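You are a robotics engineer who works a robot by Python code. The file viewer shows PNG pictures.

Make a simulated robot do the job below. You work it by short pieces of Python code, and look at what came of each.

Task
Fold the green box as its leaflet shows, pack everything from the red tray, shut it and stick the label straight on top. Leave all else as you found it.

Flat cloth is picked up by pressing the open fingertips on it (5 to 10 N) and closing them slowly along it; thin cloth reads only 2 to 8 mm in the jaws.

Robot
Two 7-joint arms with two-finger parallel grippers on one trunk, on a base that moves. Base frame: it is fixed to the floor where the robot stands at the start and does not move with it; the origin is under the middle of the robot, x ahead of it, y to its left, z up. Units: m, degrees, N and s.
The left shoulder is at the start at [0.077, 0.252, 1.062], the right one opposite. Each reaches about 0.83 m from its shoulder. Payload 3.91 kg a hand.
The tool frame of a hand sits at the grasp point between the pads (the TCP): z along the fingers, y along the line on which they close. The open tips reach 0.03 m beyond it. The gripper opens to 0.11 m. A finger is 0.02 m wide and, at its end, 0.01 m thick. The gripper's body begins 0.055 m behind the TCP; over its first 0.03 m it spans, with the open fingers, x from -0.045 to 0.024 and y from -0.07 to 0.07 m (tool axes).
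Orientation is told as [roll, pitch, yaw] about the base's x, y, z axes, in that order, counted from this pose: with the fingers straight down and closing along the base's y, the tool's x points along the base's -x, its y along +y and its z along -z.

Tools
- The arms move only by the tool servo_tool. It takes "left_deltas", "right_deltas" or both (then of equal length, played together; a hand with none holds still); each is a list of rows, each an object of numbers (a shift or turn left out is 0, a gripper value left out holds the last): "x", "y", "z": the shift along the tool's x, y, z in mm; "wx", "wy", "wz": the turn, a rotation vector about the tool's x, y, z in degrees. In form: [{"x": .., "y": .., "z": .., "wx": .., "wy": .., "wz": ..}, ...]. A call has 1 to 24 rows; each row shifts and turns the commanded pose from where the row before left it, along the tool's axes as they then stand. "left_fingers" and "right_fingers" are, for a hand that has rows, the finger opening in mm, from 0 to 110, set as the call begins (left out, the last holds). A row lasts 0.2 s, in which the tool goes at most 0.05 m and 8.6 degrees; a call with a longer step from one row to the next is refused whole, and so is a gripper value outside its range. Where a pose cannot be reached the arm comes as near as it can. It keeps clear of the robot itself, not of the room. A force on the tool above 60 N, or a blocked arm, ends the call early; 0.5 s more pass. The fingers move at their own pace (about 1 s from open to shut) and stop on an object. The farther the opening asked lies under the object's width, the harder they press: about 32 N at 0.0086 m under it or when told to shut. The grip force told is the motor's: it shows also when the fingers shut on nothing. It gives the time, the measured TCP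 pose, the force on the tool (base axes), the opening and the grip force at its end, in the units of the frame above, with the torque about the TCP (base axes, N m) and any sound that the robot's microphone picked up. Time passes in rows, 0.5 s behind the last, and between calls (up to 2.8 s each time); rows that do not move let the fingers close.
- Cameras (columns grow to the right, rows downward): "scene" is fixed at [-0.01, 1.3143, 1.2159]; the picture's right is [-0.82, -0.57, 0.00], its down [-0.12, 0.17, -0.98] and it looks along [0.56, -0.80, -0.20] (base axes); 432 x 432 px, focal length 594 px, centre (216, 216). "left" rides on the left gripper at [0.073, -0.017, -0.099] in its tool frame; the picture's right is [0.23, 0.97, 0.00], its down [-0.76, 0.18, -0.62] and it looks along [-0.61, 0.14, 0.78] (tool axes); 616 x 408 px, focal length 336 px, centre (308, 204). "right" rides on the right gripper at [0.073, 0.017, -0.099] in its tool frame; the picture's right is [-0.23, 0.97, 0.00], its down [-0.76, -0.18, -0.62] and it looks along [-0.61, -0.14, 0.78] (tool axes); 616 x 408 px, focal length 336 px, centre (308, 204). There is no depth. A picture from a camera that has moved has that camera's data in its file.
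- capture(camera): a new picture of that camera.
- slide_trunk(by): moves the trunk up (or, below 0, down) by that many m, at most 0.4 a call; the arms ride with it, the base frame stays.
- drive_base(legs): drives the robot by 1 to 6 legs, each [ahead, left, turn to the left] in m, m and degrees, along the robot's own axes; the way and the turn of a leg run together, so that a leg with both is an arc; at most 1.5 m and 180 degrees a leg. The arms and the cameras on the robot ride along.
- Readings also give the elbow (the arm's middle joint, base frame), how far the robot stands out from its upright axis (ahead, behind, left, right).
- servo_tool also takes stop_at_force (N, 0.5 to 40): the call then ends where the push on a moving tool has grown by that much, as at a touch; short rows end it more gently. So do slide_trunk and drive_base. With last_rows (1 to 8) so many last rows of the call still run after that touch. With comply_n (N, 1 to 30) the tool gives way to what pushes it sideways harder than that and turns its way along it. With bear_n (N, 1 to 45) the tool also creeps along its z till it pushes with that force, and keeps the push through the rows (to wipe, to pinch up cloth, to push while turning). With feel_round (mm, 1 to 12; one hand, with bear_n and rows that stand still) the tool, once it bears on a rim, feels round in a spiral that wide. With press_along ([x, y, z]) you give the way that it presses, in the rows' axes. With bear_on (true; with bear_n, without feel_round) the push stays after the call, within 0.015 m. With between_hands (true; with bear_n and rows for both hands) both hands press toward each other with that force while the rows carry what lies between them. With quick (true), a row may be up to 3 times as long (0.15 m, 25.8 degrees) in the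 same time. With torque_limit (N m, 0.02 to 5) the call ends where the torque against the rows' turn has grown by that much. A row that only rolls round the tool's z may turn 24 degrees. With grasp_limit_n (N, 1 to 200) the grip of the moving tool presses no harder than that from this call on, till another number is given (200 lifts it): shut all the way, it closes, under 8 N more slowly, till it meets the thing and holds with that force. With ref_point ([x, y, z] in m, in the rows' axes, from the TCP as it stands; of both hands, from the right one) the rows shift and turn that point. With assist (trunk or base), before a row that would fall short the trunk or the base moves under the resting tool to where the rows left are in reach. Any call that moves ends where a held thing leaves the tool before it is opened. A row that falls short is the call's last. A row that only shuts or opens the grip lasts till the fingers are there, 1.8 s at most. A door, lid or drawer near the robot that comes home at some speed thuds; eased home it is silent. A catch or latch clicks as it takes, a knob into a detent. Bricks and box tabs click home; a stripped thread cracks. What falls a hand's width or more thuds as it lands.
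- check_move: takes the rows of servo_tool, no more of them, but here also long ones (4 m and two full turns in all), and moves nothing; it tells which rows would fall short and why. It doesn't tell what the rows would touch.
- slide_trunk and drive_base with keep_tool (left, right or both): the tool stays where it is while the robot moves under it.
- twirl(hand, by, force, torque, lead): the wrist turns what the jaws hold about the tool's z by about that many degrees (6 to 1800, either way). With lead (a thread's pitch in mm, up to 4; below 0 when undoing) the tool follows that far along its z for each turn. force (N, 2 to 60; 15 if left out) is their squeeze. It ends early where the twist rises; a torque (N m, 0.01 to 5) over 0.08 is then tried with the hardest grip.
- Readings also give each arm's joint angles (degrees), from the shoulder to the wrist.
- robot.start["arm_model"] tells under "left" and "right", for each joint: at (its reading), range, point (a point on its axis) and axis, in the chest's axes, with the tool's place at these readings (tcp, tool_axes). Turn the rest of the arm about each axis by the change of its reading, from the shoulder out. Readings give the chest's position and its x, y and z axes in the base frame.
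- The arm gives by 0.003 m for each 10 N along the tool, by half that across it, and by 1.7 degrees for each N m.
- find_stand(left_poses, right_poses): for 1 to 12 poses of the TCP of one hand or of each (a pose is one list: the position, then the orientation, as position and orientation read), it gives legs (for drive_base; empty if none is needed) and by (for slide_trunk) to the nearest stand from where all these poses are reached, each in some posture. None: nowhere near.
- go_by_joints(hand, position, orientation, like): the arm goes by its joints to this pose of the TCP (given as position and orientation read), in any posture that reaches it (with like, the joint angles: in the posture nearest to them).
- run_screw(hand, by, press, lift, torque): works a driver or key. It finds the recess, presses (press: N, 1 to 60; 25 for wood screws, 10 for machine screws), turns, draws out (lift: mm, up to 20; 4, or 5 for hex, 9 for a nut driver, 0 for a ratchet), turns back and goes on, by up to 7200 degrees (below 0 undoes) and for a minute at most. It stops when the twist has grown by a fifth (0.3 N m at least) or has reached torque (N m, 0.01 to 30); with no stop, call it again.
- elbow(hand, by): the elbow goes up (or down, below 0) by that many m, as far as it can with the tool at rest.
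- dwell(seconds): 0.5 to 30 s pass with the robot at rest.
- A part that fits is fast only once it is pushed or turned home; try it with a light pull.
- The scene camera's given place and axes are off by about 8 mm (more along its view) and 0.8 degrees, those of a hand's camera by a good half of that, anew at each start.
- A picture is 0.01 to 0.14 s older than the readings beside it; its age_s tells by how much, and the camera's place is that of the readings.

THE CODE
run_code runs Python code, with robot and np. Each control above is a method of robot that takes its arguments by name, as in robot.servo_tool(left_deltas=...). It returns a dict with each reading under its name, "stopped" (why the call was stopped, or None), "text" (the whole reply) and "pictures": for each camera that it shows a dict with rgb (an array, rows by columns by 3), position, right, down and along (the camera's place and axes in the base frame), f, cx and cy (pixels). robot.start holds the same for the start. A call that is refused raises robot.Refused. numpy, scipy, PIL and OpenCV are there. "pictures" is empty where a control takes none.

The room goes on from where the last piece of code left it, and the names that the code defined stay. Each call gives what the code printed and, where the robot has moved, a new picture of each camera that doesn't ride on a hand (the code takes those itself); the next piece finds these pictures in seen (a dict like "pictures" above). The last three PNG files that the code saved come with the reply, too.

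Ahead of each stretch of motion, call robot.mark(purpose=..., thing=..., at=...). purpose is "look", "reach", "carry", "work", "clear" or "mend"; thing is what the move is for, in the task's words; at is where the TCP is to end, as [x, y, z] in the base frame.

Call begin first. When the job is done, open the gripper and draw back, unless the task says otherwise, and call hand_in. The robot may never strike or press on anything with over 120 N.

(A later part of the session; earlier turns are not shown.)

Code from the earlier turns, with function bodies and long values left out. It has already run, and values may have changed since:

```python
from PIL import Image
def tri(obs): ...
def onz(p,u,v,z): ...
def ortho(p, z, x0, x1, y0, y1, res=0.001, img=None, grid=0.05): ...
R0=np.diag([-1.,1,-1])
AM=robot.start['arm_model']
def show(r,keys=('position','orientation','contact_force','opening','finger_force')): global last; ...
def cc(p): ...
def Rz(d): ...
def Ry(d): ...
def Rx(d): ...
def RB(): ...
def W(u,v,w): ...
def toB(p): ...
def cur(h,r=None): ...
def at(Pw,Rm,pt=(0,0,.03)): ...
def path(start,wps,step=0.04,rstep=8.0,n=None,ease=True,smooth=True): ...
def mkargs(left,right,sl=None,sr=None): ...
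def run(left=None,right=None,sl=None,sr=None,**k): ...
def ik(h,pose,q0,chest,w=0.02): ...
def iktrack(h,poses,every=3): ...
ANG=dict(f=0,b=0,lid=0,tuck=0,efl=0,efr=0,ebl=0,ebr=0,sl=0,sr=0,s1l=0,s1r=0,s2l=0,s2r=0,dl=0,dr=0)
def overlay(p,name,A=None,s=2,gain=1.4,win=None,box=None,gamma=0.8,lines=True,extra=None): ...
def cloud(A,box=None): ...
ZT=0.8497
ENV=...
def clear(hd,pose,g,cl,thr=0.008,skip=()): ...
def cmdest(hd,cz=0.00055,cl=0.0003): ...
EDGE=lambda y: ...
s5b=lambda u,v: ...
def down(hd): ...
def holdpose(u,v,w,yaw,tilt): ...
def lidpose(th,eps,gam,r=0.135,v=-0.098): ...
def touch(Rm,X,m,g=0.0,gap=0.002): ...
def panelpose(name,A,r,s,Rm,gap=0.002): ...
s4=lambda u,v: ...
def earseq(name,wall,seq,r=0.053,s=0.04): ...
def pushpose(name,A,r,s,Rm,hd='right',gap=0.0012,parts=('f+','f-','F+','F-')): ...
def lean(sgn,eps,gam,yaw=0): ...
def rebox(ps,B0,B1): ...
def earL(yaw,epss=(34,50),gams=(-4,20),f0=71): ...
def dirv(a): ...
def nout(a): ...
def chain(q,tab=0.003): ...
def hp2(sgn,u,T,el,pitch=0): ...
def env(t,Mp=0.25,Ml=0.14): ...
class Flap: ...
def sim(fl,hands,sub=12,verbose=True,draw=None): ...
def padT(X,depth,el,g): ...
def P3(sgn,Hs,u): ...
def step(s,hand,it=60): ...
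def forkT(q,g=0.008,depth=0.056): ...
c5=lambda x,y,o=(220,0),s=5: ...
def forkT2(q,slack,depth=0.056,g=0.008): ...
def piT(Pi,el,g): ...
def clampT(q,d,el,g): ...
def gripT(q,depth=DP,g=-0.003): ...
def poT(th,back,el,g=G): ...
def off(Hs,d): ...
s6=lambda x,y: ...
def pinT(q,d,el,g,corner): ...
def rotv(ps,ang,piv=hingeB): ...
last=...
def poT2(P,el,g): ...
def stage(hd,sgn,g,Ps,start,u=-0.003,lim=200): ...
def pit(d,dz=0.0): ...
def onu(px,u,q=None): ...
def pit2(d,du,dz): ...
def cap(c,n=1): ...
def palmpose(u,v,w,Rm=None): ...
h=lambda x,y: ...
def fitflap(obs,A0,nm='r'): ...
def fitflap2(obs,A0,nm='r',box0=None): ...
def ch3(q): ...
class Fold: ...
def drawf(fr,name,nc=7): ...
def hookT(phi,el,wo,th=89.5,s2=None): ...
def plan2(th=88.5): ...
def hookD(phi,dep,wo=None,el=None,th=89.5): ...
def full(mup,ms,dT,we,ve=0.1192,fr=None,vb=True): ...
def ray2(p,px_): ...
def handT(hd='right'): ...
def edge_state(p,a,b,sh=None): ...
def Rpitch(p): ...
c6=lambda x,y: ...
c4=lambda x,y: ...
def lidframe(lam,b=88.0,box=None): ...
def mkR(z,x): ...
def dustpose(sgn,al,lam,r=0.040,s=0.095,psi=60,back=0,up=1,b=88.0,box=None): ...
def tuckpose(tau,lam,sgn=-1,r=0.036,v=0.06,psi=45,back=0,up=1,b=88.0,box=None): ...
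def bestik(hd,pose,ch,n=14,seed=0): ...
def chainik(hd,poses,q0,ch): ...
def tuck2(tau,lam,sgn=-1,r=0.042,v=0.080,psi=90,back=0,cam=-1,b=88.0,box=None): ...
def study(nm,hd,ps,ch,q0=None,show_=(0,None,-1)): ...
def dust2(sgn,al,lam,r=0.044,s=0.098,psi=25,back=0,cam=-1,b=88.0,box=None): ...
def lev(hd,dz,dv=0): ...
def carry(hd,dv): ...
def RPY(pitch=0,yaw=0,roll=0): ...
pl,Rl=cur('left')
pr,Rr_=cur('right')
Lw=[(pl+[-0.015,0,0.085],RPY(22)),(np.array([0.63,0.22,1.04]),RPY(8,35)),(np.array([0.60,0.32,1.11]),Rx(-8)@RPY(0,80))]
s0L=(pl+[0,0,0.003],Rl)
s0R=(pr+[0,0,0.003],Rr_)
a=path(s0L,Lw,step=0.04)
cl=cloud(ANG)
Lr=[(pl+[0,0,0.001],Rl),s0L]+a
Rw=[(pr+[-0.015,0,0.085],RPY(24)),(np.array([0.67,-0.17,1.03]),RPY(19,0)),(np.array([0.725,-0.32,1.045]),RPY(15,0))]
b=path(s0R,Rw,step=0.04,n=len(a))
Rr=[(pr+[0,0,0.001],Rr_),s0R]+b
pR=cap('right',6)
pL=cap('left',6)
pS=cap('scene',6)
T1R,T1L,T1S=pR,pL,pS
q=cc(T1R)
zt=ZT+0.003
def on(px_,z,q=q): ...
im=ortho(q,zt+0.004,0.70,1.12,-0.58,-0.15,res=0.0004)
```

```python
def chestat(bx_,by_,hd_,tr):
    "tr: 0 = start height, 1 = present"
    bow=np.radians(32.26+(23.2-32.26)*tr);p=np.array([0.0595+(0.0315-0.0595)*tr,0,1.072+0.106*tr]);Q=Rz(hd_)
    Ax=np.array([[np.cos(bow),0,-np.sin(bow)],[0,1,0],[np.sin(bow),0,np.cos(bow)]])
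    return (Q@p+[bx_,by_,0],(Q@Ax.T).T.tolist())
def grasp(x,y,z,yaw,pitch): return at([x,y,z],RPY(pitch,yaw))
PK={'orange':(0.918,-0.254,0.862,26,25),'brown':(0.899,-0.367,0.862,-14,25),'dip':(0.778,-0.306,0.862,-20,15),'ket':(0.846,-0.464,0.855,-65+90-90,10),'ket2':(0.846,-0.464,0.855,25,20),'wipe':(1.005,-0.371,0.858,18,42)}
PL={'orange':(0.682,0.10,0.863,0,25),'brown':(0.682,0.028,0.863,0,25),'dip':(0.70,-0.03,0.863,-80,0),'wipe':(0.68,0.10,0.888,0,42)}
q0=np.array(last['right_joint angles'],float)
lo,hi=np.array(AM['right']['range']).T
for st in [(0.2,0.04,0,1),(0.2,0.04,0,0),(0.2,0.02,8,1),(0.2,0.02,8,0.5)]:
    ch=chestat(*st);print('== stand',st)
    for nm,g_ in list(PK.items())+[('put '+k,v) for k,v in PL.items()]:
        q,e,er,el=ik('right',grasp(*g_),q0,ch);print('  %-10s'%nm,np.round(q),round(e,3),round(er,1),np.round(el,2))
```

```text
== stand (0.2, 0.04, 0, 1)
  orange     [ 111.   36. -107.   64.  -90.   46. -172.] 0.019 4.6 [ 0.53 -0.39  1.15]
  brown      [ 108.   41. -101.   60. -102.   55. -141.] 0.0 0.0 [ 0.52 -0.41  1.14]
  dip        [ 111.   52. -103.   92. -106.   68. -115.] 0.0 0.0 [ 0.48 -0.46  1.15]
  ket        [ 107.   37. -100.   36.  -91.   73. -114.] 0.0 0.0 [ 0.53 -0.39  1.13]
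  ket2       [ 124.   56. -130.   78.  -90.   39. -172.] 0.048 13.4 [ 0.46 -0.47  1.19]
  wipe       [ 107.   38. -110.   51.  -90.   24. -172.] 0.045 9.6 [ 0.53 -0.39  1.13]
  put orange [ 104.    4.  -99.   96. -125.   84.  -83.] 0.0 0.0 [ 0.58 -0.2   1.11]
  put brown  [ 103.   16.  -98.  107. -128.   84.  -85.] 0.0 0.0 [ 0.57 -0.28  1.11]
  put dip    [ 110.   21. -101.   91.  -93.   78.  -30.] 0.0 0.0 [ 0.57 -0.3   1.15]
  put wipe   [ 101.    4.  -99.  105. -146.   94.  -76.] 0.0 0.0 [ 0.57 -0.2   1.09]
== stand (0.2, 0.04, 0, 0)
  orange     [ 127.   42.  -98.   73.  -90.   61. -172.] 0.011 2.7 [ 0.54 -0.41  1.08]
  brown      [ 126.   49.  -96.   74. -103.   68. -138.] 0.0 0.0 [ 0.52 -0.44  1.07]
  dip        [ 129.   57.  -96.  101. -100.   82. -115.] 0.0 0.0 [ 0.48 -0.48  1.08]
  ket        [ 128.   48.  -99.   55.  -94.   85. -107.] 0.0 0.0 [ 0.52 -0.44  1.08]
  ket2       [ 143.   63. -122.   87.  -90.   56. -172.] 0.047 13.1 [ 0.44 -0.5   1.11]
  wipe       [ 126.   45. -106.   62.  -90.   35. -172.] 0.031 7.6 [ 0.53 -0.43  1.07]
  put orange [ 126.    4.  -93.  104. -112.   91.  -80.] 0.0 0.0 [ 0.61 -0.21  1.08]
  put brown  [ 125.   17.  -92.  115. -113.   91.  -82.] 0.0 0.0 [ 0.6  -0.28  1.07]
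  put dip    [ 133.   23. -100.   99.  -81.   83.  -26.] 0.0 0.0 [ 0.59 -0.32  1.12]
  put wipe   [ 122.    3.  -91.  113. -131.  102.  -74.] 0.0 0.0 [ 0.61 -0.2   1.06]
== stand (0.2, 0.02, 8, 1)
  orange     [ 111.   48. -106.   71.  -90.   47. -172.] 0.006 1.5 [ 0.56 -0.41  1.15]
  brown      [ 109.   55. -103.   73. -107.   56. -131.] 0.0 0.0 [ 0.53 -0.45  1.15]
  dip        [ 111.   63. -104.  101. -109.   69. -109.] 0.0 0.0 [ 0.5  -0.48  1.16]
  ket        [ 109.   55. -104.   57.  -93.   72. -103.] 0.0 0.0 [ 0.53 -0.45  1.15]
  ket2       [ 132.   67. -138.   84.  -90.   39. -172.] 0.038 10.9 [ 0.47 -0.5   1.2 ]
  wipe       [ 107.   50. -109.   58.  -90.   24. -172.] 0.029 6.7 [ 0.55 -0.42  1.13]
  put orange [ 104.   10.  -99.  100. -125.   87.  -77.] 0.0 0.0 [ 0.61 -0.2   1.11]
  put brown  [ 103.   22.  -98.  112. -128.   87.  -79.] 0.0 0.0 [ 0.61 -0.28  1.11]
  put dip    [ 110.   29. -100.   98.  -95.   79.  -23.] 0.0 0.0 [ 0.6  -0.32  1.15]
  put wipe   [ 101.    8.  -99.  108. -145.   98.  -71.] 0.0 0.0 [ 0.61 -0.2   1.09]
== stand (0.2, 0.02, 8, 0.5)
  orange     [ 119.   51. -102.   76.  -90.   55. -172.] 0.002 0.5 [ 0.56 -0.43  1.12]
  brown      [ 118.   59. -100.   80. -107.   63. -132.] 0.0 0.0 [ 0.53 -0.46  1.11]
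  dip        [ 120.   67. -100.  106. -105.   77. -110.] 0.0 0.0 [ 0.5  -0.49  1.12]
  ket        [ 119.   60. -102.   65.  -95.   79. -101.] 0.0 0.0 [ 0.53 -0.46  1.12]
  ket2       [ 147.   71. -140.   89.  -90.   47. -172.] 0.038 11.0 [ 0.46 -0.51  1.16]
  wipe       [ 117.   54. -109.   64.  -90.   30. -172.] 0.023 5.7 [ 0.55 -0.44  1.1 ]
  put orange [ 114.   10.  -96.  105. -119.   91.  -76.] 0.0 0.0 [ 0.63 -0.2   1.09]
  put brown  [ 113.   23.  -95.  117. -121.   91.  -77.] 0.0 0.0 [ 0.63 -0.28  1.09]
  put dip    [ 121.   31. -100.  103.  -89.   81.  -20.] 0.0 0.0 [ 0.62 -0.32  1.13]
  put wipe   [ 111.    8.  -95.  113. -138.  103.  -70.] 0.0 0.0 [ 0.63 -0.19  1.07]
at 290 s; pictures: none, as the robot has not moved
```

```python
def maxyaw(x,y,z,pitch,ch,y0=-6):
    q=q0.copy();best=None
    for yaw in range(y0,34,3):
        q,e,er,el=ik('right',grasp(x,y,z,yaw,pitch),q,ch)
        if e>0.0015 or q[6]<-168 or el[1]<-0.515 or q[3]<25: break
        best=(yaw,np.round(q).tolist(),np.round(el,2).tolist())
    return best
for st in [(0.2,0.0,0,1),(0.2,-0.04,0,1),(0.2,0.0,10,1),(0.2,-0.03,10,1),(0.2,0.0,16,1),(0.2,-0.03,10,0.3)]:
    ch=chestat(*st);print('== stand',st)
    for p_ in (15,25): print('  orange',p_,maxyaw(0.918,-0.254,0.862,p_,ch,9))
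    for p_ in (25,33,42): print('  wipe',p_,maxyaw(1.005,-0.371,0.858,p_,ch))
```

```text
== stand (0.2, 0.0, 0, 1)
  orange 15 (9, [107.0, 21.0, -97.0, 42.0, -90.0, 65.0, -167.0], [0.57, -0.34, 1.13])
  orange 25 (15, [106.0, 30.0, -98.0, 58.0, -96.0, 53.0, -164.0], [0.55, -0.39, 1.13])
  wipe 25 None
  wipe 33 None
  wipe 42 (-3, [101.0, 23.0, -96.0, 28.0, -95.0, 34.0, -167.0], [0.56, -0.36, 1.1])
== stand (0.2, -0.04, 0, 1)
  orange 15 (12, [107.0, 17.0, -97.0, 41.0, -91.0, 65.0, -167.0], [0.57, -0.36, 1.13])
  orange 25 (18, [106.0, 27.0, -98.0, 58.0, -97.0, 53.0, -163.0], [0.56, -0.41, 1.13])
  wipe 25 None
  wipe 33 None
  wipe 42 (0, [101.0, 23.0, -97.0, 33.0, -99.0, 34.0, -162.0], [0.56, -0.39, 1.1])
== stand (0.2, 0.0, 10, 1)
  orange 15 (18, [108.0, 42.0, -99.0, 62.0, -91.0, 63.0, -167.0], [0.59, -0.39, 1.14])
  orange 25 (21, [107.0, 49.0, -99.0, 73.0, -97.0, 51.0, -164.0], [0.57, -0.43, 1.14])
  wipe 25 None
  wipe 33 (0, [103.0, 42.0, -96.0, 41.0, -93.0, 43.0, -167.0], [0.59, -0.39, 1.12])
  wipe 42 (6, [100.0, 48.0, -95.0, 51.0, -97.0, 31.0, -167.0], [0.57, -0.42, 1.11])
== stand (0.2, -0.03, 10, 1)
  orange 15 (21, [108.0, 40.0, -99.0, 62.0, -91.0, 63.0, -168.0], [0.59, -0.41, 1.14])
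  orange 25 (24, [107.0, 47.0, -99.0, 73.0, -97.0, 51.0, -165.0], [0.58, -0.44, 1.14])
  wipe 25 (-6, [104.0, 31.0, -96.0, 27.0, -90.0, 54.0, -166.0], [0.61, -0.36, 1.12])
  wipe 33 (3, [103.0, 41.0, -96.0, 44.0, -94.0, 43.0, -165.0], [0.59, -0.42, 1.12])
  wipe 42 (9, [100.0, 47.0, -95.0, 53.0, -98.0, 32.0, -166.0], [0.57, -0.45, 1.11])
== stand (0.2, 0.0, 16, 1)
  orange 15 (21, [109.0, 54.0, -100.0, 70.0, -91.0, 61.0, -167.0], [0.6, -0.41, 1.15])
  orange 25 (24, [108.0, 60.0, -101.0, 79.0, -96.0, 50.0, -165.0], [0.58, -0.44, 1.15])
  wipe 25 (-3, [104.0, 48.0, -97.0, 41.0, -90.0, 52.0, -166.0], [0.61, -0.38, 1.13])
  wipe 33 (3, [103.0, 55.0, -98.0, 52.0, -93.0, 41.0, -165.0], [0.59, -0.42, 1.13])
  wipe 42 (6, [100.0, 60.0, -98.0, 61.0, -100.0, 29.0, -160.0], [0.57, -0.44, 1.12])
== stand (0.2, -0.03, 10, 0.3)
  orange 15 (24, [121.0, 45.0, -96.0, 71.0, -91.0, 71.0, -167.0], [0.6, -0.43, 1.1])
  orange 25 (27, [119.0, 52.0, -95.0, 81.0, -95.0, 60.0, -166.0], [0.58, -0.47, 1.09])
  wipe 25 (3, [118.0, 43.0, -95.0, 46.0, -92.0, 60.0, -168.0], [0.61, -0.42, 1.08])
  wipe 33 (6, [117.0, 49.0, -95.0, 58.0, -97.0, 51.0, -163.0], [0.59, -0.45, 1.08])
  wipe 42 (12, [113.0, 55.0, -93.0, 66.0, -99.0, 40.0, -167.0], [0.57, -0.48, 1.07])
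at 290 s; pictures: none, as the robot has not moved
```

```python
def leg_to(x,y,hd_):
    x0,y0,h0=last['robot x, y, heading'];dth=hd_-h0;d=(Rz(-(h0+dth/2))@[x-x0,y-y0,0])[:2]
    k=np.sinc(np.radians(dth)/2/np.pi);return [float(d[0]/k),float(d[1]/k),float(dth)]
leg=leg_to(0.2,0.0,10);print(leg)
robot.mark(purpose='reach',thing='paneer sandwich on the red tray',at=[0.91,-0.257,0.89])
r=robot.drive_base(legs=[leg]);show(r);print(r['robot x, y, heading'],r['chest position'],r['stands out'])
pR=cap('right',6);pL=cap('left',6);T2R,T2L=pR,pL
overlay(pR,'a.png',s=2,lines=False,gain=1.1,gamma=1);overlay(pL,'b.png',s=2,lines=False,gain=1.0,gamma=1)
```

```text
[0.10763433353805402, -0.06149747619356891, 10.5]
t 292.3 stopped None
  left [0.6504, 0.3576, 1.1102] [-2.5, 7.5, 90.1] [-0.3, 0.7, 0.6] 0.0302 0.0 q [150.0, 48.4, -117.2, 96.9, -62.0, 82.2, -57.8] elb [0.3693, 0.5225, 1.2935]
  right [0.8924, -0.2494, 1.0482] [0.1, -15.8, 10.3] [0.7, -0.2, 0.2] 0.0999 0.1 q [125.2, 48.0, -96.7, 74.2, -90.2, 79.4, -153.9] elb [0.5737, -0.417, 1.2083]
   ['stops so far: 1, the hardest at 104 N']
[0.2001, 0.0018, 10.2] [0.2365, 0.01, 1.1718] [0.664, 0.28, 0.562, 0.547]
at 292 s; pictures: scene, a.png, b.png
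```

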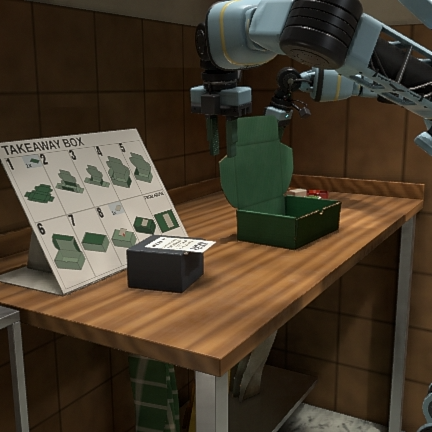

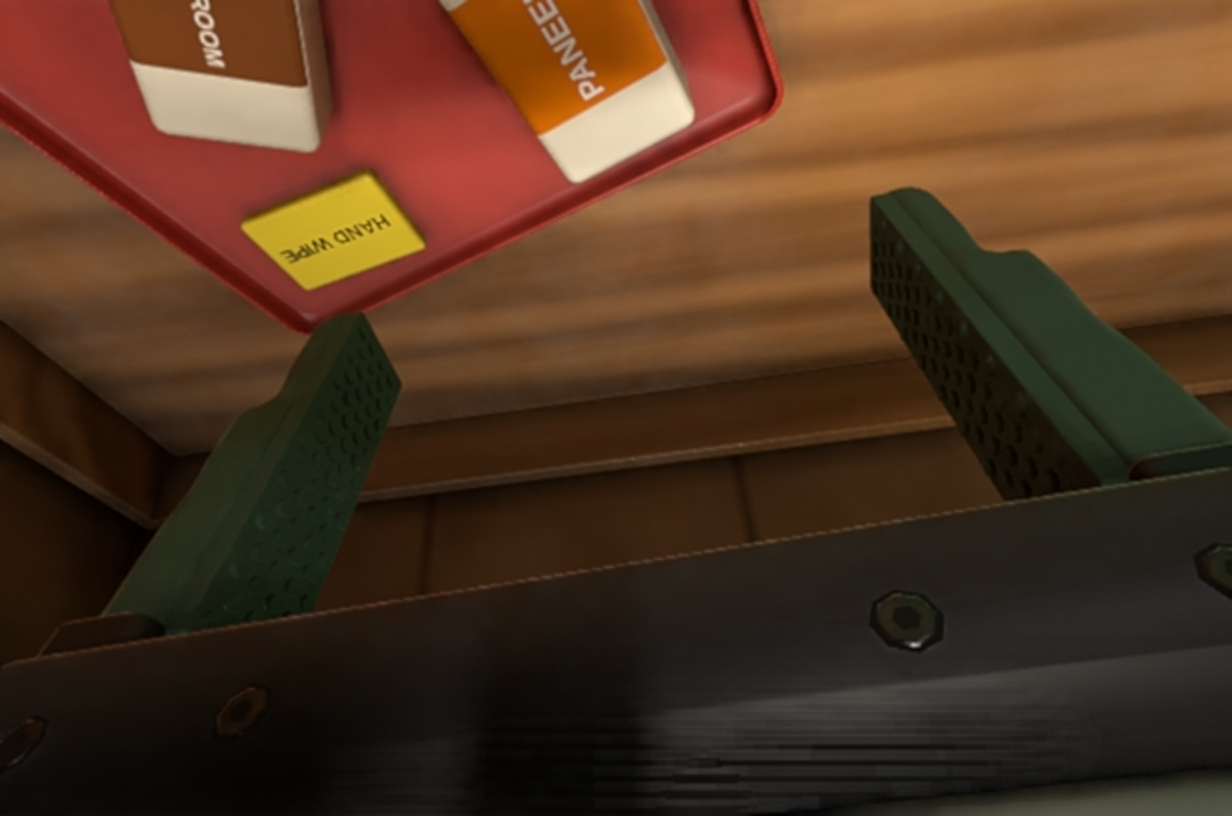

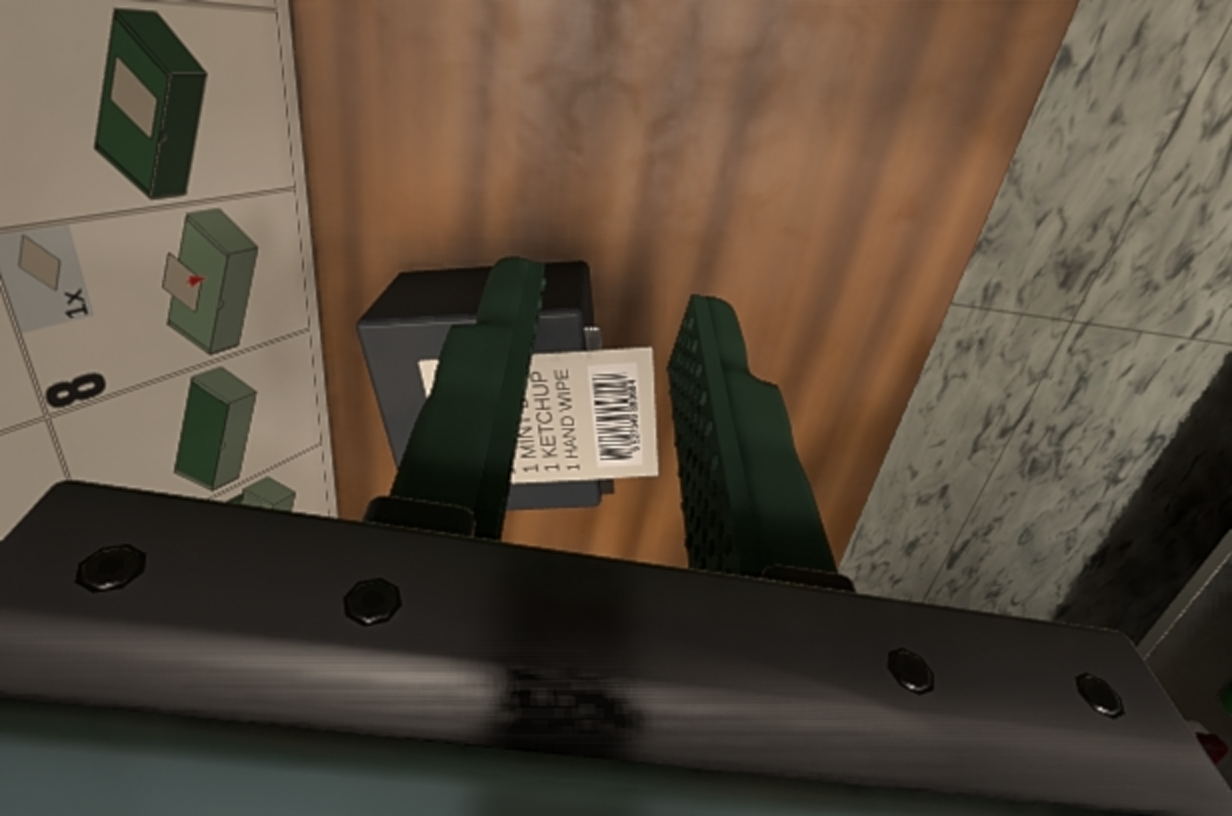

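```python
q1,q2=cc(T1R),cc(T2R)
for nm,a,b in [('brown far R',(536,405),(157,132)),('brown far L',(632,402),(319,152)),('brown band R',(532,375),(132,62)),('brown band L',(634,372),(306,86)),
               ('orange far R',(793,391),(574,183)),('orange far L',(879,346),(695,120)),('orange band R',(771,372),(539,135)),('orange band L',(862,327),(667,63)),
               ('wipe1',(556,426),(242,222)),('wipe2',(644,391),(368,173)),('wipe3',(677,420),(426,246)),('wipe4',(590,455),(304,290)),('tray far',(584,476),(305,333))]:
    X,res=tri([(q1,*h(*a)),(q2,*h(*b))]);print(nm,np.round(X,4),res)
l1,l2=cc(T1L),cc(T2L)
for nm,a,b in [('label near R',(566,401),(652,347)),('label near L',(605,517),(658,476)),('label far R',(358,447),(418,361)),('block far R',(299,424),(358,322))]:
    X,res=tri([(l1,*h(*a)),(l2,*h(*b))]);print(nm,np.round(X,4),res)
```

```text
brown far R [ 0.9321 -0.4043  0.8861] [0. 0.]
brown far L [ 0.9422 -0.3503  0.8897] [0.0002 0.0002]
brown band R [ 0.9089 -0.3993  0.8833] [0.0005 0.0005]
brown band L [ 0.9183 -0.3448  0.8881] [0.001 0.001]
orange far R [ 0.9649 -0.2589  0.8875] [0.0006 0.0006]
orange far L [ 0.9454 -0.2108  0.8819] [0.0011 0.0011]
orange band R [ 0.9445 -0.2704  0.8858] [0.0002 0.0002]
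orange band L [ 0.9214 -0.2225  0.8854] [0.0009 0.0009]
wipe1 [ 0.9906 -0.4093  0.8618] [0.0003 0.0003]
wipe2 [ 0.9701 -0.3458  0.8628] [0.0001 0.0001]
wipe3 [ 1.0102 -0.3314  0.8628] [0.0011 0.0011]
wipe4 [ 1.0297 -0.3967  0.8651] [0.0005 0.0005]
tray far [ 1.0617 -0.4097  0.8626] [0.0009 0.0009]
label near R [0.6162 0.4262 0.924 ] [0.0003 0.0003]
label near L [0.5938 0.4979 0.9258] [0.0005 0.0005]
label far R [0.7244 0.4594 0.9252] [0.0001 0.0001]
block far R [0.7537 0.447  0.9238] [0.0008 0.0008]
at 292 s; pictures: none, as the robot has not moved
```

```python
def gpose(c,yaw,pitch,z,fwd=0.005):
    d=np.array([np.cos(np.radians(yaw)),np.sin(np.radians(yaw)),0]);return at(np.array([c[0],c[1],z])+d*fwd,RPY(pitch,yaw))
def up(ps,dz,dx=0,dy=0): return (ps[0]+[dx,dy,dz],ps[1])
G=gpose((0.911,-0.2565),22,25,0.865)
rows=path(cur('right'),[up(G,0.05),G],step=0.035)
print(robot.check_move(**mkargs(None,rows))['text'],len(rows))
robot.mark(purpose='reach',thing='paneer sandwich on the red tray',at=[float(x) for x in G[0]])
r=run(None,rows,right_fingers=77)
pR=cap('right',2);overlay(pR,'a.png',s=2,lines=False,gain=1.3,gamma=0.9)
```

```text
every row is in reach 6
t 293.9 stopped None
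  left [0.6516, 0.3581, 1.1093] [-2.6, 7.7, 90.1] [-0.3, -0.6, 0.0] 0.0302 0.1 q [150.0, 48.4, -117.2, 96.9, -62.0, 82.2, -57.8] elb [0.3693, 0.5225, 1.2935]
  right [0.9033, -0.2605, 0.8909] [-0.2, -24.8, 22.1] [0.6, -0.8, -0.3] 0.077 0.1 q [107.4, 52.1, -97.2, 76.0, -97.8, 53.0, -164.5] elb [0.5698, -0.4326, 1.1345]
   ["right joints allow a turn about the tool's z of: [340.0, 0.0]", 'stops so far: 1, the hardest at 104 N']
   right err mm [-0.6 -1.1 -1.3] deg [-0.2  0.1  0. ] tipB [ 0.251  -0.2959  0.014 ] F_B [ 0.6 -0.8 -0.3]
at 294 s; pictures: scene, a.png
```

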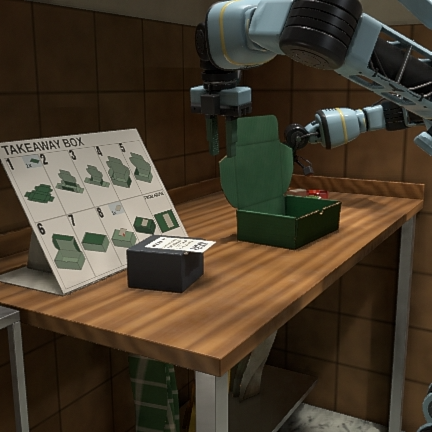

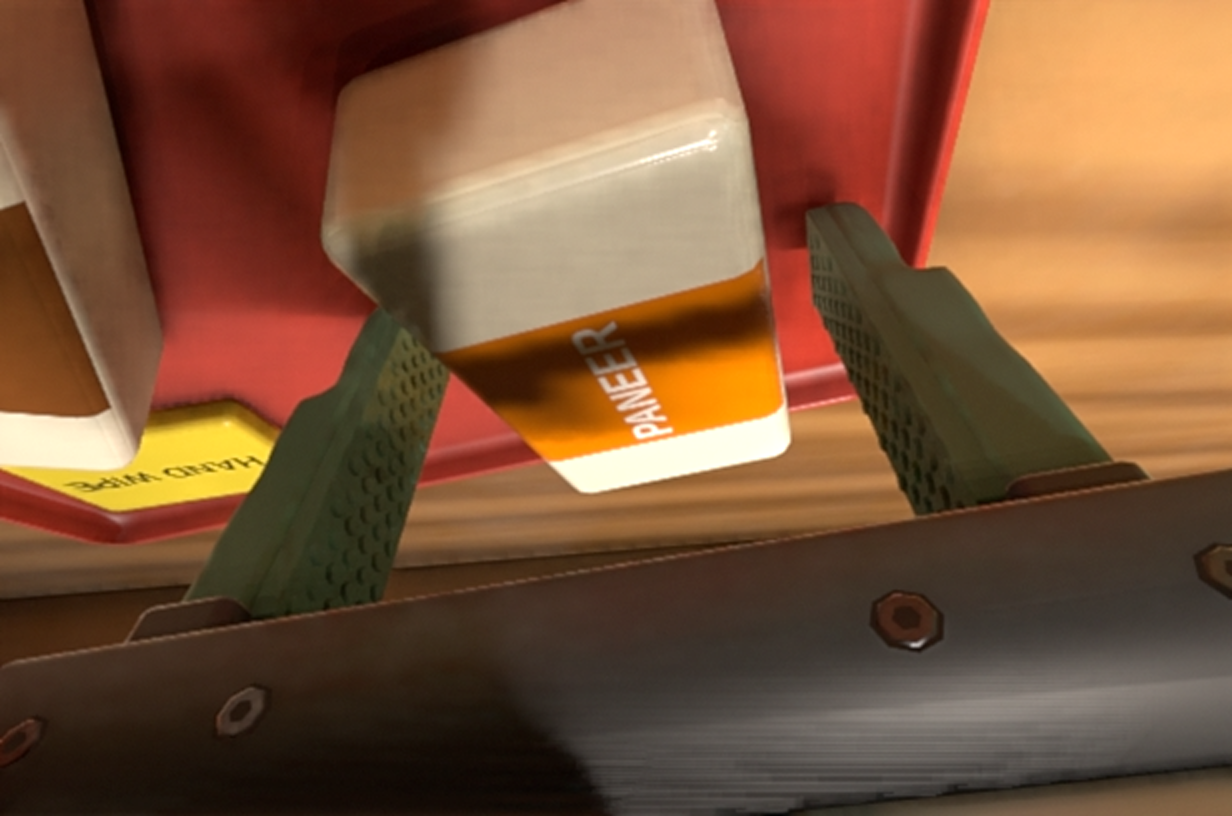

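```python
r=run(None,[cur('right')],right_fingers=30,grasp_limit_n=9)
print(r['right_opening'],r['right_finger_force'])
if r['right_opening']>0.061 or r['right_finger_force']<5:
    r=robot.dwell(seconds=1.0);show(r)
G0=cur('right');tipz=(G0[0]+G0[1]@[0,0,.03])[2];print(tipz)
```

```text
t 295.7 stopped None
  left [0.6517, 0.358, 1.1092] [-2.6, 7.7, 90.1] [0.1, -0.2, -0.3] 0.0302 0.1 q [150.0, 48.4, -117.2, 96.9, -62.0, 82.2, -57.8] elb [0.3693, 0.5225, 1.2935]
  right [0.9033, -0.2605, 0.8912] [-0.2, -24.8, 22.1] [-0.1, -0.2, 0.8] 0.0558 7.8 q [107.4, 52.1, -97.2, 76.1, -97.7, 53.0, -164.6] elb [0.5698, -0.4326, 1.1345]
   ["right joints allow a turn about the tool's z of: [340.0, 0.0]", 'stops so far: 1, the hardest at 104 N']
   right err mm [0.  0.  0.3] deg [0. 0. 0.] tipB [ 0.251  -0.2959  0.0143] F_B [-0.1 -0.2  0.8]
0.0558 7.8
0.8639668415587443
at 296 s; pictures: scene
```

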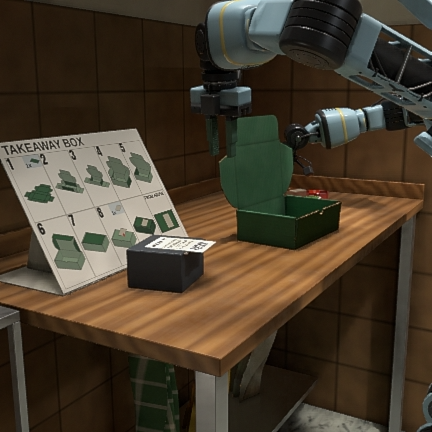

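```python
def tp(x,y,z,yaw,pitch): return at([x,y,z],RPY(pitch,yaw))
Pp=gpose(W(0.017,0.058,0)[:2],0,25,0.950)
wps=[up(G0,0.05,-0.005),tp(0.79,-0.265,0.962,16,25),tp(0.675,-0.19,0.97,8,25),tp(0.665,-0.02,0.968,2,25),Pp]
rows=path(G0,wps,step=0.045)
for k in ('cup','tray','sand'): ENV.pop(k,None)
cl=cloud(ANG);print(len(rows),[c for c in [clear('right',ps,0.056,cl,thr=0.015) for ps in rows] if c])
print(robot.check_move(**mkargs(None,rows))['text'])
robot.mark(purpose='carry',thing='paneer sandwich into the green box',at=[float(x) for x in up(Pp,-0.087)[0]])
r=run(None,rows)
pR=cap('right',4);overlay(pR,'a.png',s=2,gain=1.3,gamma=0.9)
```

```text
16 []
every row is in reach
t 299.4 stopped None
  left [0.6517, 0.3579, 1.1093] [-2.4, 7.7, 90.1] [0.3, 1.1, 0.1] 0.0302 0.0 q [150.1, 48.4, -117.2, 96.9, -61.9, 82.3, -57.8] elb [0.3693, 0.5225, 1.2935]
  right [0.6733, 0.0949, 0.9804] [-0.1, -25.1, 0.1] [0.3, -0.3, -0.6] 0.0558 7.3 q [117.8, 10.8, -95.8, 103.8, -112.1, 90.1, -75.9] elb [0.6333, -0.2086, 1.1818]
   ["right joints allow a turn about the tool's z of: [260.0, -100.0]", 'stops so far: 1, the hardest at 104 N']
   right err mm [-0.  -3.1  3.2] deg [-0.1 -0.1  0.1] tipB [0.022  0.0549 0.1035] F_B [ 0.3 -0.3 -0.6]
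at 299 s; pictures: scene, a.png
```

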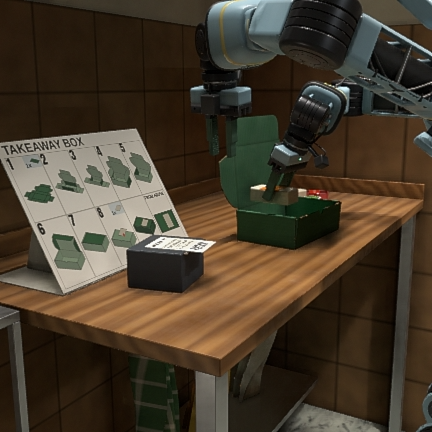

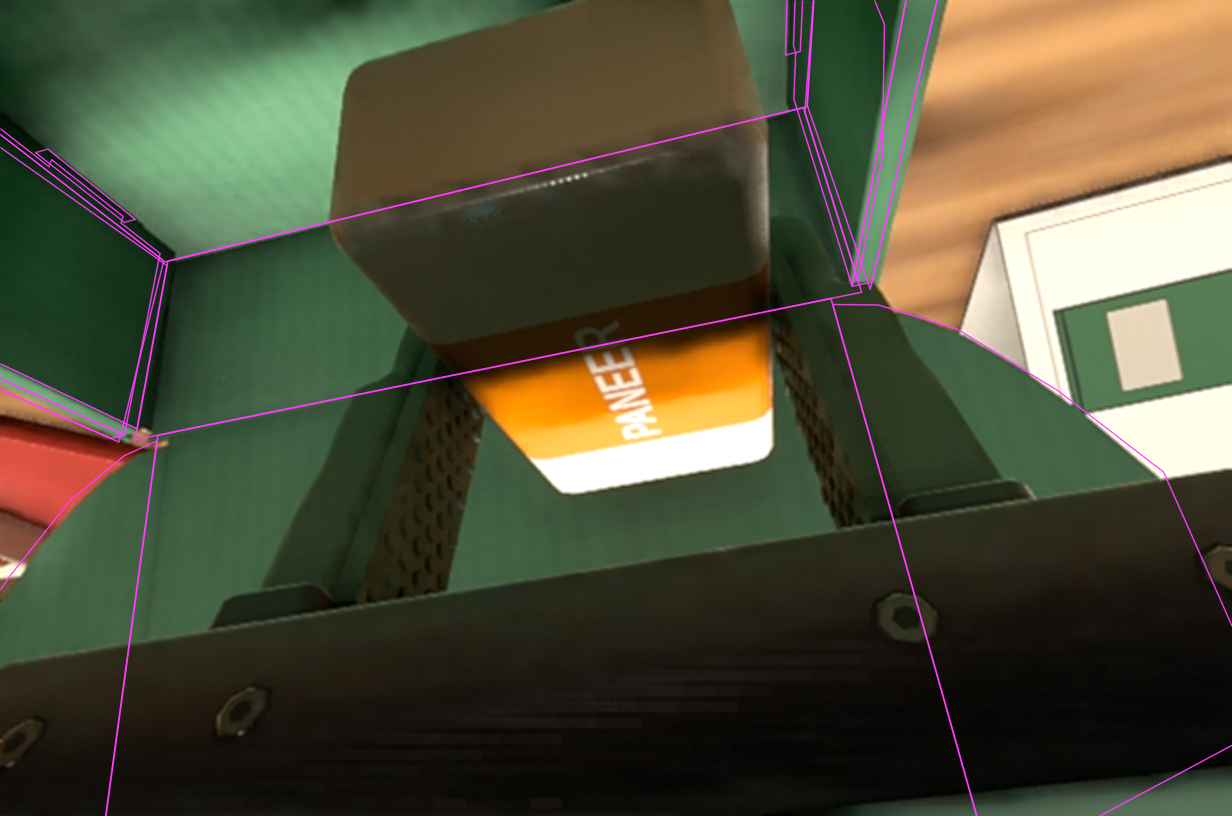

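```python
q=cc(pR);zt_=(cur('right')[0]+cur('right')[1]@[0,0,.03])[2]+0.022
print([np.round(toB(onz(q,*h(*p_),zt_)),4) for p_ in [(335,228),(765,135),(563,494),(772,462)]])
Pd=gpose(W(0.016,0.060,0)[:2],0,25,ZT+0.013)
rows=path(cur('right'),[up(Pd,0.012)],step=0.03)+[up(Pd,0.004),Pd]
print([c for c in [clear('right',ps,0.066,cl,thr=0.006) for ps in rows] if c])
r=run(None,rows)
if r['stopped'] is None and r['right_contact_force'][2]<12:
    r=run(None,[cur('right')],right_fingers=65)
pR=cap('right',2);overlay(pR,'a.png',s=2,gain=1.6,gamma=0.8,lines=False)
```

```text
[array([-0.0353,  0.0315,  0.1255]), array([-0.0339,  0.0807,  0.1255]), array([0.0629, 0.031 , 0.1255]), array([0.0658, 0.0818, 0.1255])]
[['body/sl 3', 'body/s1l 3', 'body/s2l 3']]
t 300.8 stopped None
  left [0.6512, 0.3578, 1.1095] [-2.5, 7.5, 90.2] [-0.5, 0.1, 0.5] 0.0302 0.1 q [150.1, 48.4, -117.2, 96.9, -62.0, 82.3, -57.8] elb [0.3693, 0.5225, 1.2935]
  right [0.6737, 0.1024, 0.8899] [0.1, -25.2, 0.2] [0.3, -0.5, 7.5] 0.0558 7.8 q [109.8, 8.5, -102.8, 99.9, -121.4, 83.9, -73.3] elb [0.6292, -0.195, 1.1329]
   ["right joints allow a turn about the tool's z of: [280.0, -110.0]", 'stops so far: 1, the hardest at 104 N']
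   right err mm [1.4 2.4 0. ] deg [ 0.1 -0.2  0.2] tipB [0.0225 0.0625 0.0131] F_B [ 0.3 -0.5  7.5]
t 301.8 stopped None
  left [0.6517, 0.358, 1.1092] [-2.5, 7.5, 90.2] [0.1, 0.8, 0.1] 0.0302 0.0 q [150.1, 48.4, -117.2, 96.9, -61.9, 82.3, -57.8] elb [0.3693, 0.5225, 1.2935]
  right [0.6737, 0.1027, 0.8898] [0.1, -25.2, 0.2] [0.4, -0.8, -0.4] 0.0648 0.0 q [109.9, 8.5, -102.8, 100.0, -121.3, 84.0, -73.2] elb [0.6292, -0.195, 1.1329]
   ["right joints allow a turn about the tool's z of: [280.0, -110.0]", 'stops so far: 1, the hardest at 104 N']
   right err mm [ 0.   0.3 -0.1] deg [0. 0. 0.] tipB [0.0225 0.0628 0.013 ] F_B [ 0.4 -0.8 -0.4]
at 302 s; pictures: scene, a.png
```

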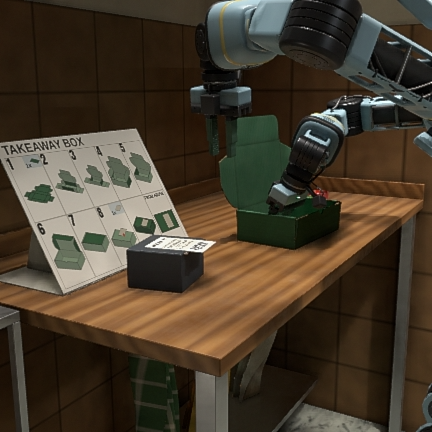

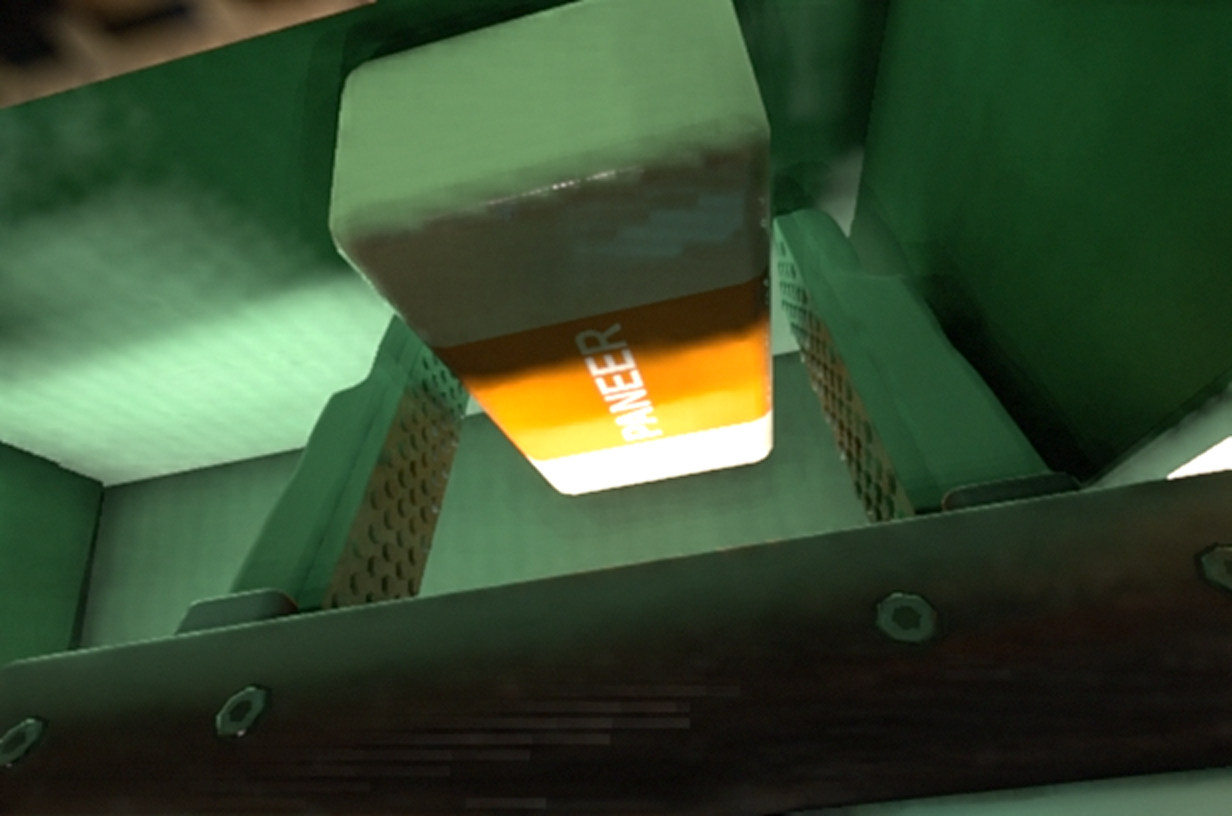

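```python
s0=cur('right')
G=gpose((0.8915,-0.3652),-14,25,0.865)
rows=path(s0,[up(s0,0.07,-0.004,-0.002),tp(0.668,-0.02,0.965,0,25),tp(0.68,-0.19,0.965,-3,25),tp(0.82,-0.33,0.95,-11,25),up(G,0.04),G],step=0.045)
print(len(rows),[c for c in [clear('right',ps,0.077,cl,thr=0.008) for ps in rows[2:]] if c],robot.check_move(**mkargs(None,rows))['text'])
robot.mark(purpose='reach',thing='mushroom sandwich on the red tray',at=[float(x) for x in G[0]])
r=run(None,rows[:2]);r=run(None,rows[2:],sr=rows[1],right_fingers=77)
pR=cap('right',2);overlay(pR,'a.png',s=2,lines=False,gain=1.3,gamma=0.9)
```

```text
19 [] every row is in reach
t 302.7 stopped None
  left [0.6516, 0.358, 1.109] [-2.5, 7.5, 90.2] [0.3, 0.1, 0.0] 0.0302 0.0 q [150.1, 48.4, -117.2, 96.9, -61.9, 82.3, -57.8] elb [0.3693, 0.5225, 1.2935]
  right [0.6707, 0.1008, 0.9502] [0.1, -25.2, 0.2] [-0.5, -0.1, -0.8] 0.0648 0.1 q [115.1, 9.8, -98.1, 103.1, -115.3, 88.2, -74.6] elb [0.6321, -0.202, 1.1632]
   ["right joints allow a turn about the tool's z of: [270.0, -100.0]", 'stops so far: 1, the hardest at 104 N']
   right err mm [ 0.1 -0.5 -2.8] deg [ 0. -0. -0.] tipB [0.0195 0.0609 0.0734] F_B [-0.5 -0.1 -0.8]
t 306.6 stopped None
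  left [0.6517, 0.358, 1.1094] [-2.6, 7.7, 90.1] [0.5, -0.5, 0.0] 0.0302 0.0 q [149.6, 48.3, -117.4, 96.9, -62.1, 81.9, -57.8] elb [0.3674, 0.5253, 1.2941]
  right [0.8797, -0.3647, 0.8872] [0.2, -24.5, -14.0] [-0.3, -0.1, 0.1] 0.0769 0.1 q [108.8, 60.4, -101.4, 80.8, -110.1, 57.6, -126.7] elb [0.5343, -0.4718, 1.1456]
   ["right joints allow a turn about the tool's z of: [300.0, -40.0]", 'stops so far: 1, the hardest at 104 N']
   right err mm [-4.3 -1.4 -5. ] deg [0.3 0.4 0.1] tipB [ 0.2278 -0.4076  0.0102] F_B [-0.3 -0.1  0.1]
at 307 s; pictures: scene, a.png
```

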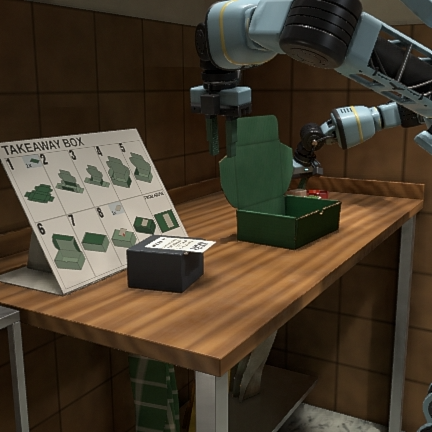

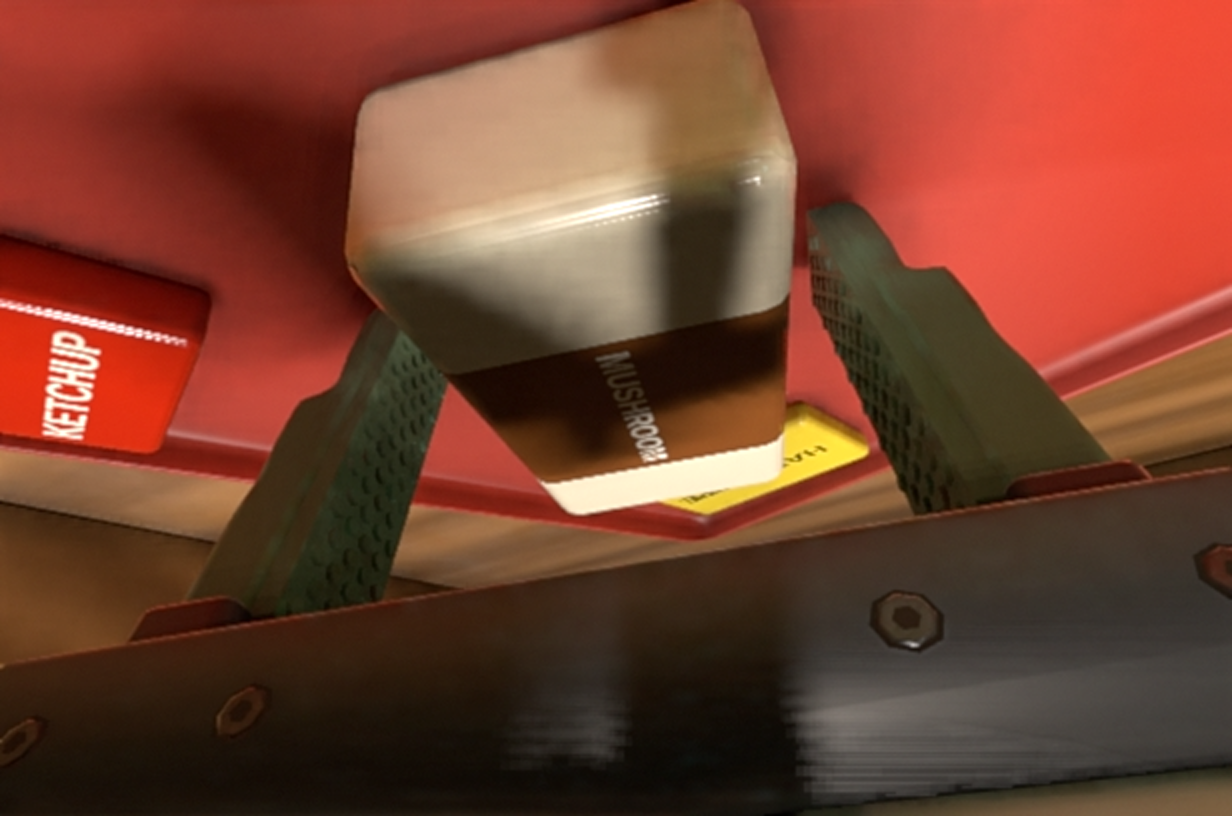

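```python
T3R=pR
r=run(None,[up(G,-0.001)]*5,right_fingers=30,grasp_limit_n=9)
if r['right_opening']>0.060 or r['right_finger_force']<5: r=robot.dwell(seconds=0.8);show(r)
G0=cur('right');tipz=(G0[0]+G0[1]@[0,0,.03])[2];print(tipz,r['right_opening'])
assert 0.05<r['right_opening']<0.06
Pp=gpose(W(0.016,-0.014,0)[:2],0,25,0.947)
wps=[up(G0,0.05,-0.005),tp(0.79,-0.325,0.96,-10,25),tp(0.68,-0.19,0.965,-4,25),tp(0.675,-0.06,0.96,-1,25),Pp]
rows=path(G0,wps,step=0.045)
print(len(rows),[c for c in [clear('right',ps,0.056,cl,thr=0.015) for ps in rows] if c])
robot.mark(purpose='carry',thing='mushroom sandwich into the green box',at=[float(x) for x in up(Pp,-0.084)[0]])
r=run(None,rows)
pR=cap('right',4);overlay(pR,'a.png',s=2,gain=1.5,gamma=0.8)
```

```text
t 308.1 stopped None
  left [0.6517, 0.3581, 1.1092] [-2.6, 7.6, 90.2] [-0.4, 1.8, -0.9] 0.0302 0.1 q [149.6, 48.3, -117.4, 96.9, -62.1, 81.9, -57.8] elb [0.3674, 0.5253, 1.2941]
  right [0.8843, -0.3635, 0.8926] [0.0, -25.2, -14.4] [0.3, -0.3, 0.6] 0.056 0.4 q [109.1, 59.9, -101.2, 80.5, -111.0, 58.1, -125.7] elb [0.5376, -0.4695, 1.1453]
   ["right joints allow a turn about the tool's z of: [300.0, -40.0]", 'stops so far: 1, the hardest at 104 N']
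   right err mm [ 0.3 -0.2  1.4] deg [-0.  -0.2 -0.4] tipB [ 0.2327 -0.4067  0.0158] F_B [ 0.3 -0.3  0.6]
t 308.9 stopped None
  left [0.6517, 0.3581, 1.1092] [-2.6, 7.6, 90.2] [0.1, -0.3, 1.2] 0.0302 0.1 q [149.6, 48.3, -117.4, 96.9, -62.1, 81.9, -57.8] elb [0.3674, 0.5253, 1.2941]
  right [0.8843, -0.3635, 0.8926] [0.0, -25.2, -14.4] [-0.8, 0.3, -0.3] 0.0558 9.5 q [109.1, 59.9, -101.2, 80.5, -110.9, 58.1, -125.8] elb [0.5376, -0.4695, 1.1453]
   ['stops so far: 1, the hardest at 104 N']
0.8654551884260193 0.0558
15 []
t 312.6 stopped None
  left [0.6517, 0.3582, 1.1091] [-2.6, 7.6, 90.2] [-0.9, -0.9, -0.5] 0.0302 0.0 q [150.1, 48.4, -117.2, 96.9, -61.9, 82.3, -57.8] elb [0.3684, 0.5253, 1.2967]
  right [0.6725, 0.0269, 0.9731] [-0.3, -25.1, 0.1] [-0.3, -0.6, -0.6] 0.0558 9.4 q [117.8, 22.4, -97.1, 115.3, -113.7, 89.7, -75.5] elb [0.6319, -0.2783, 1.1784]
   ["right joints allow a turn about the tool's z of: [260.0, -100.0]", 'stops so far: 1, the hardest at 104 N']
   right err mm [ 0.2  0.9 -1.1] deg [-0.3 -0.1 -0. ] tipB [ 0.0212 -0.0132  0.0962] F_B [-0.3 -0.6 -0.6]
at 313 s; pictures: scene, a.png
```

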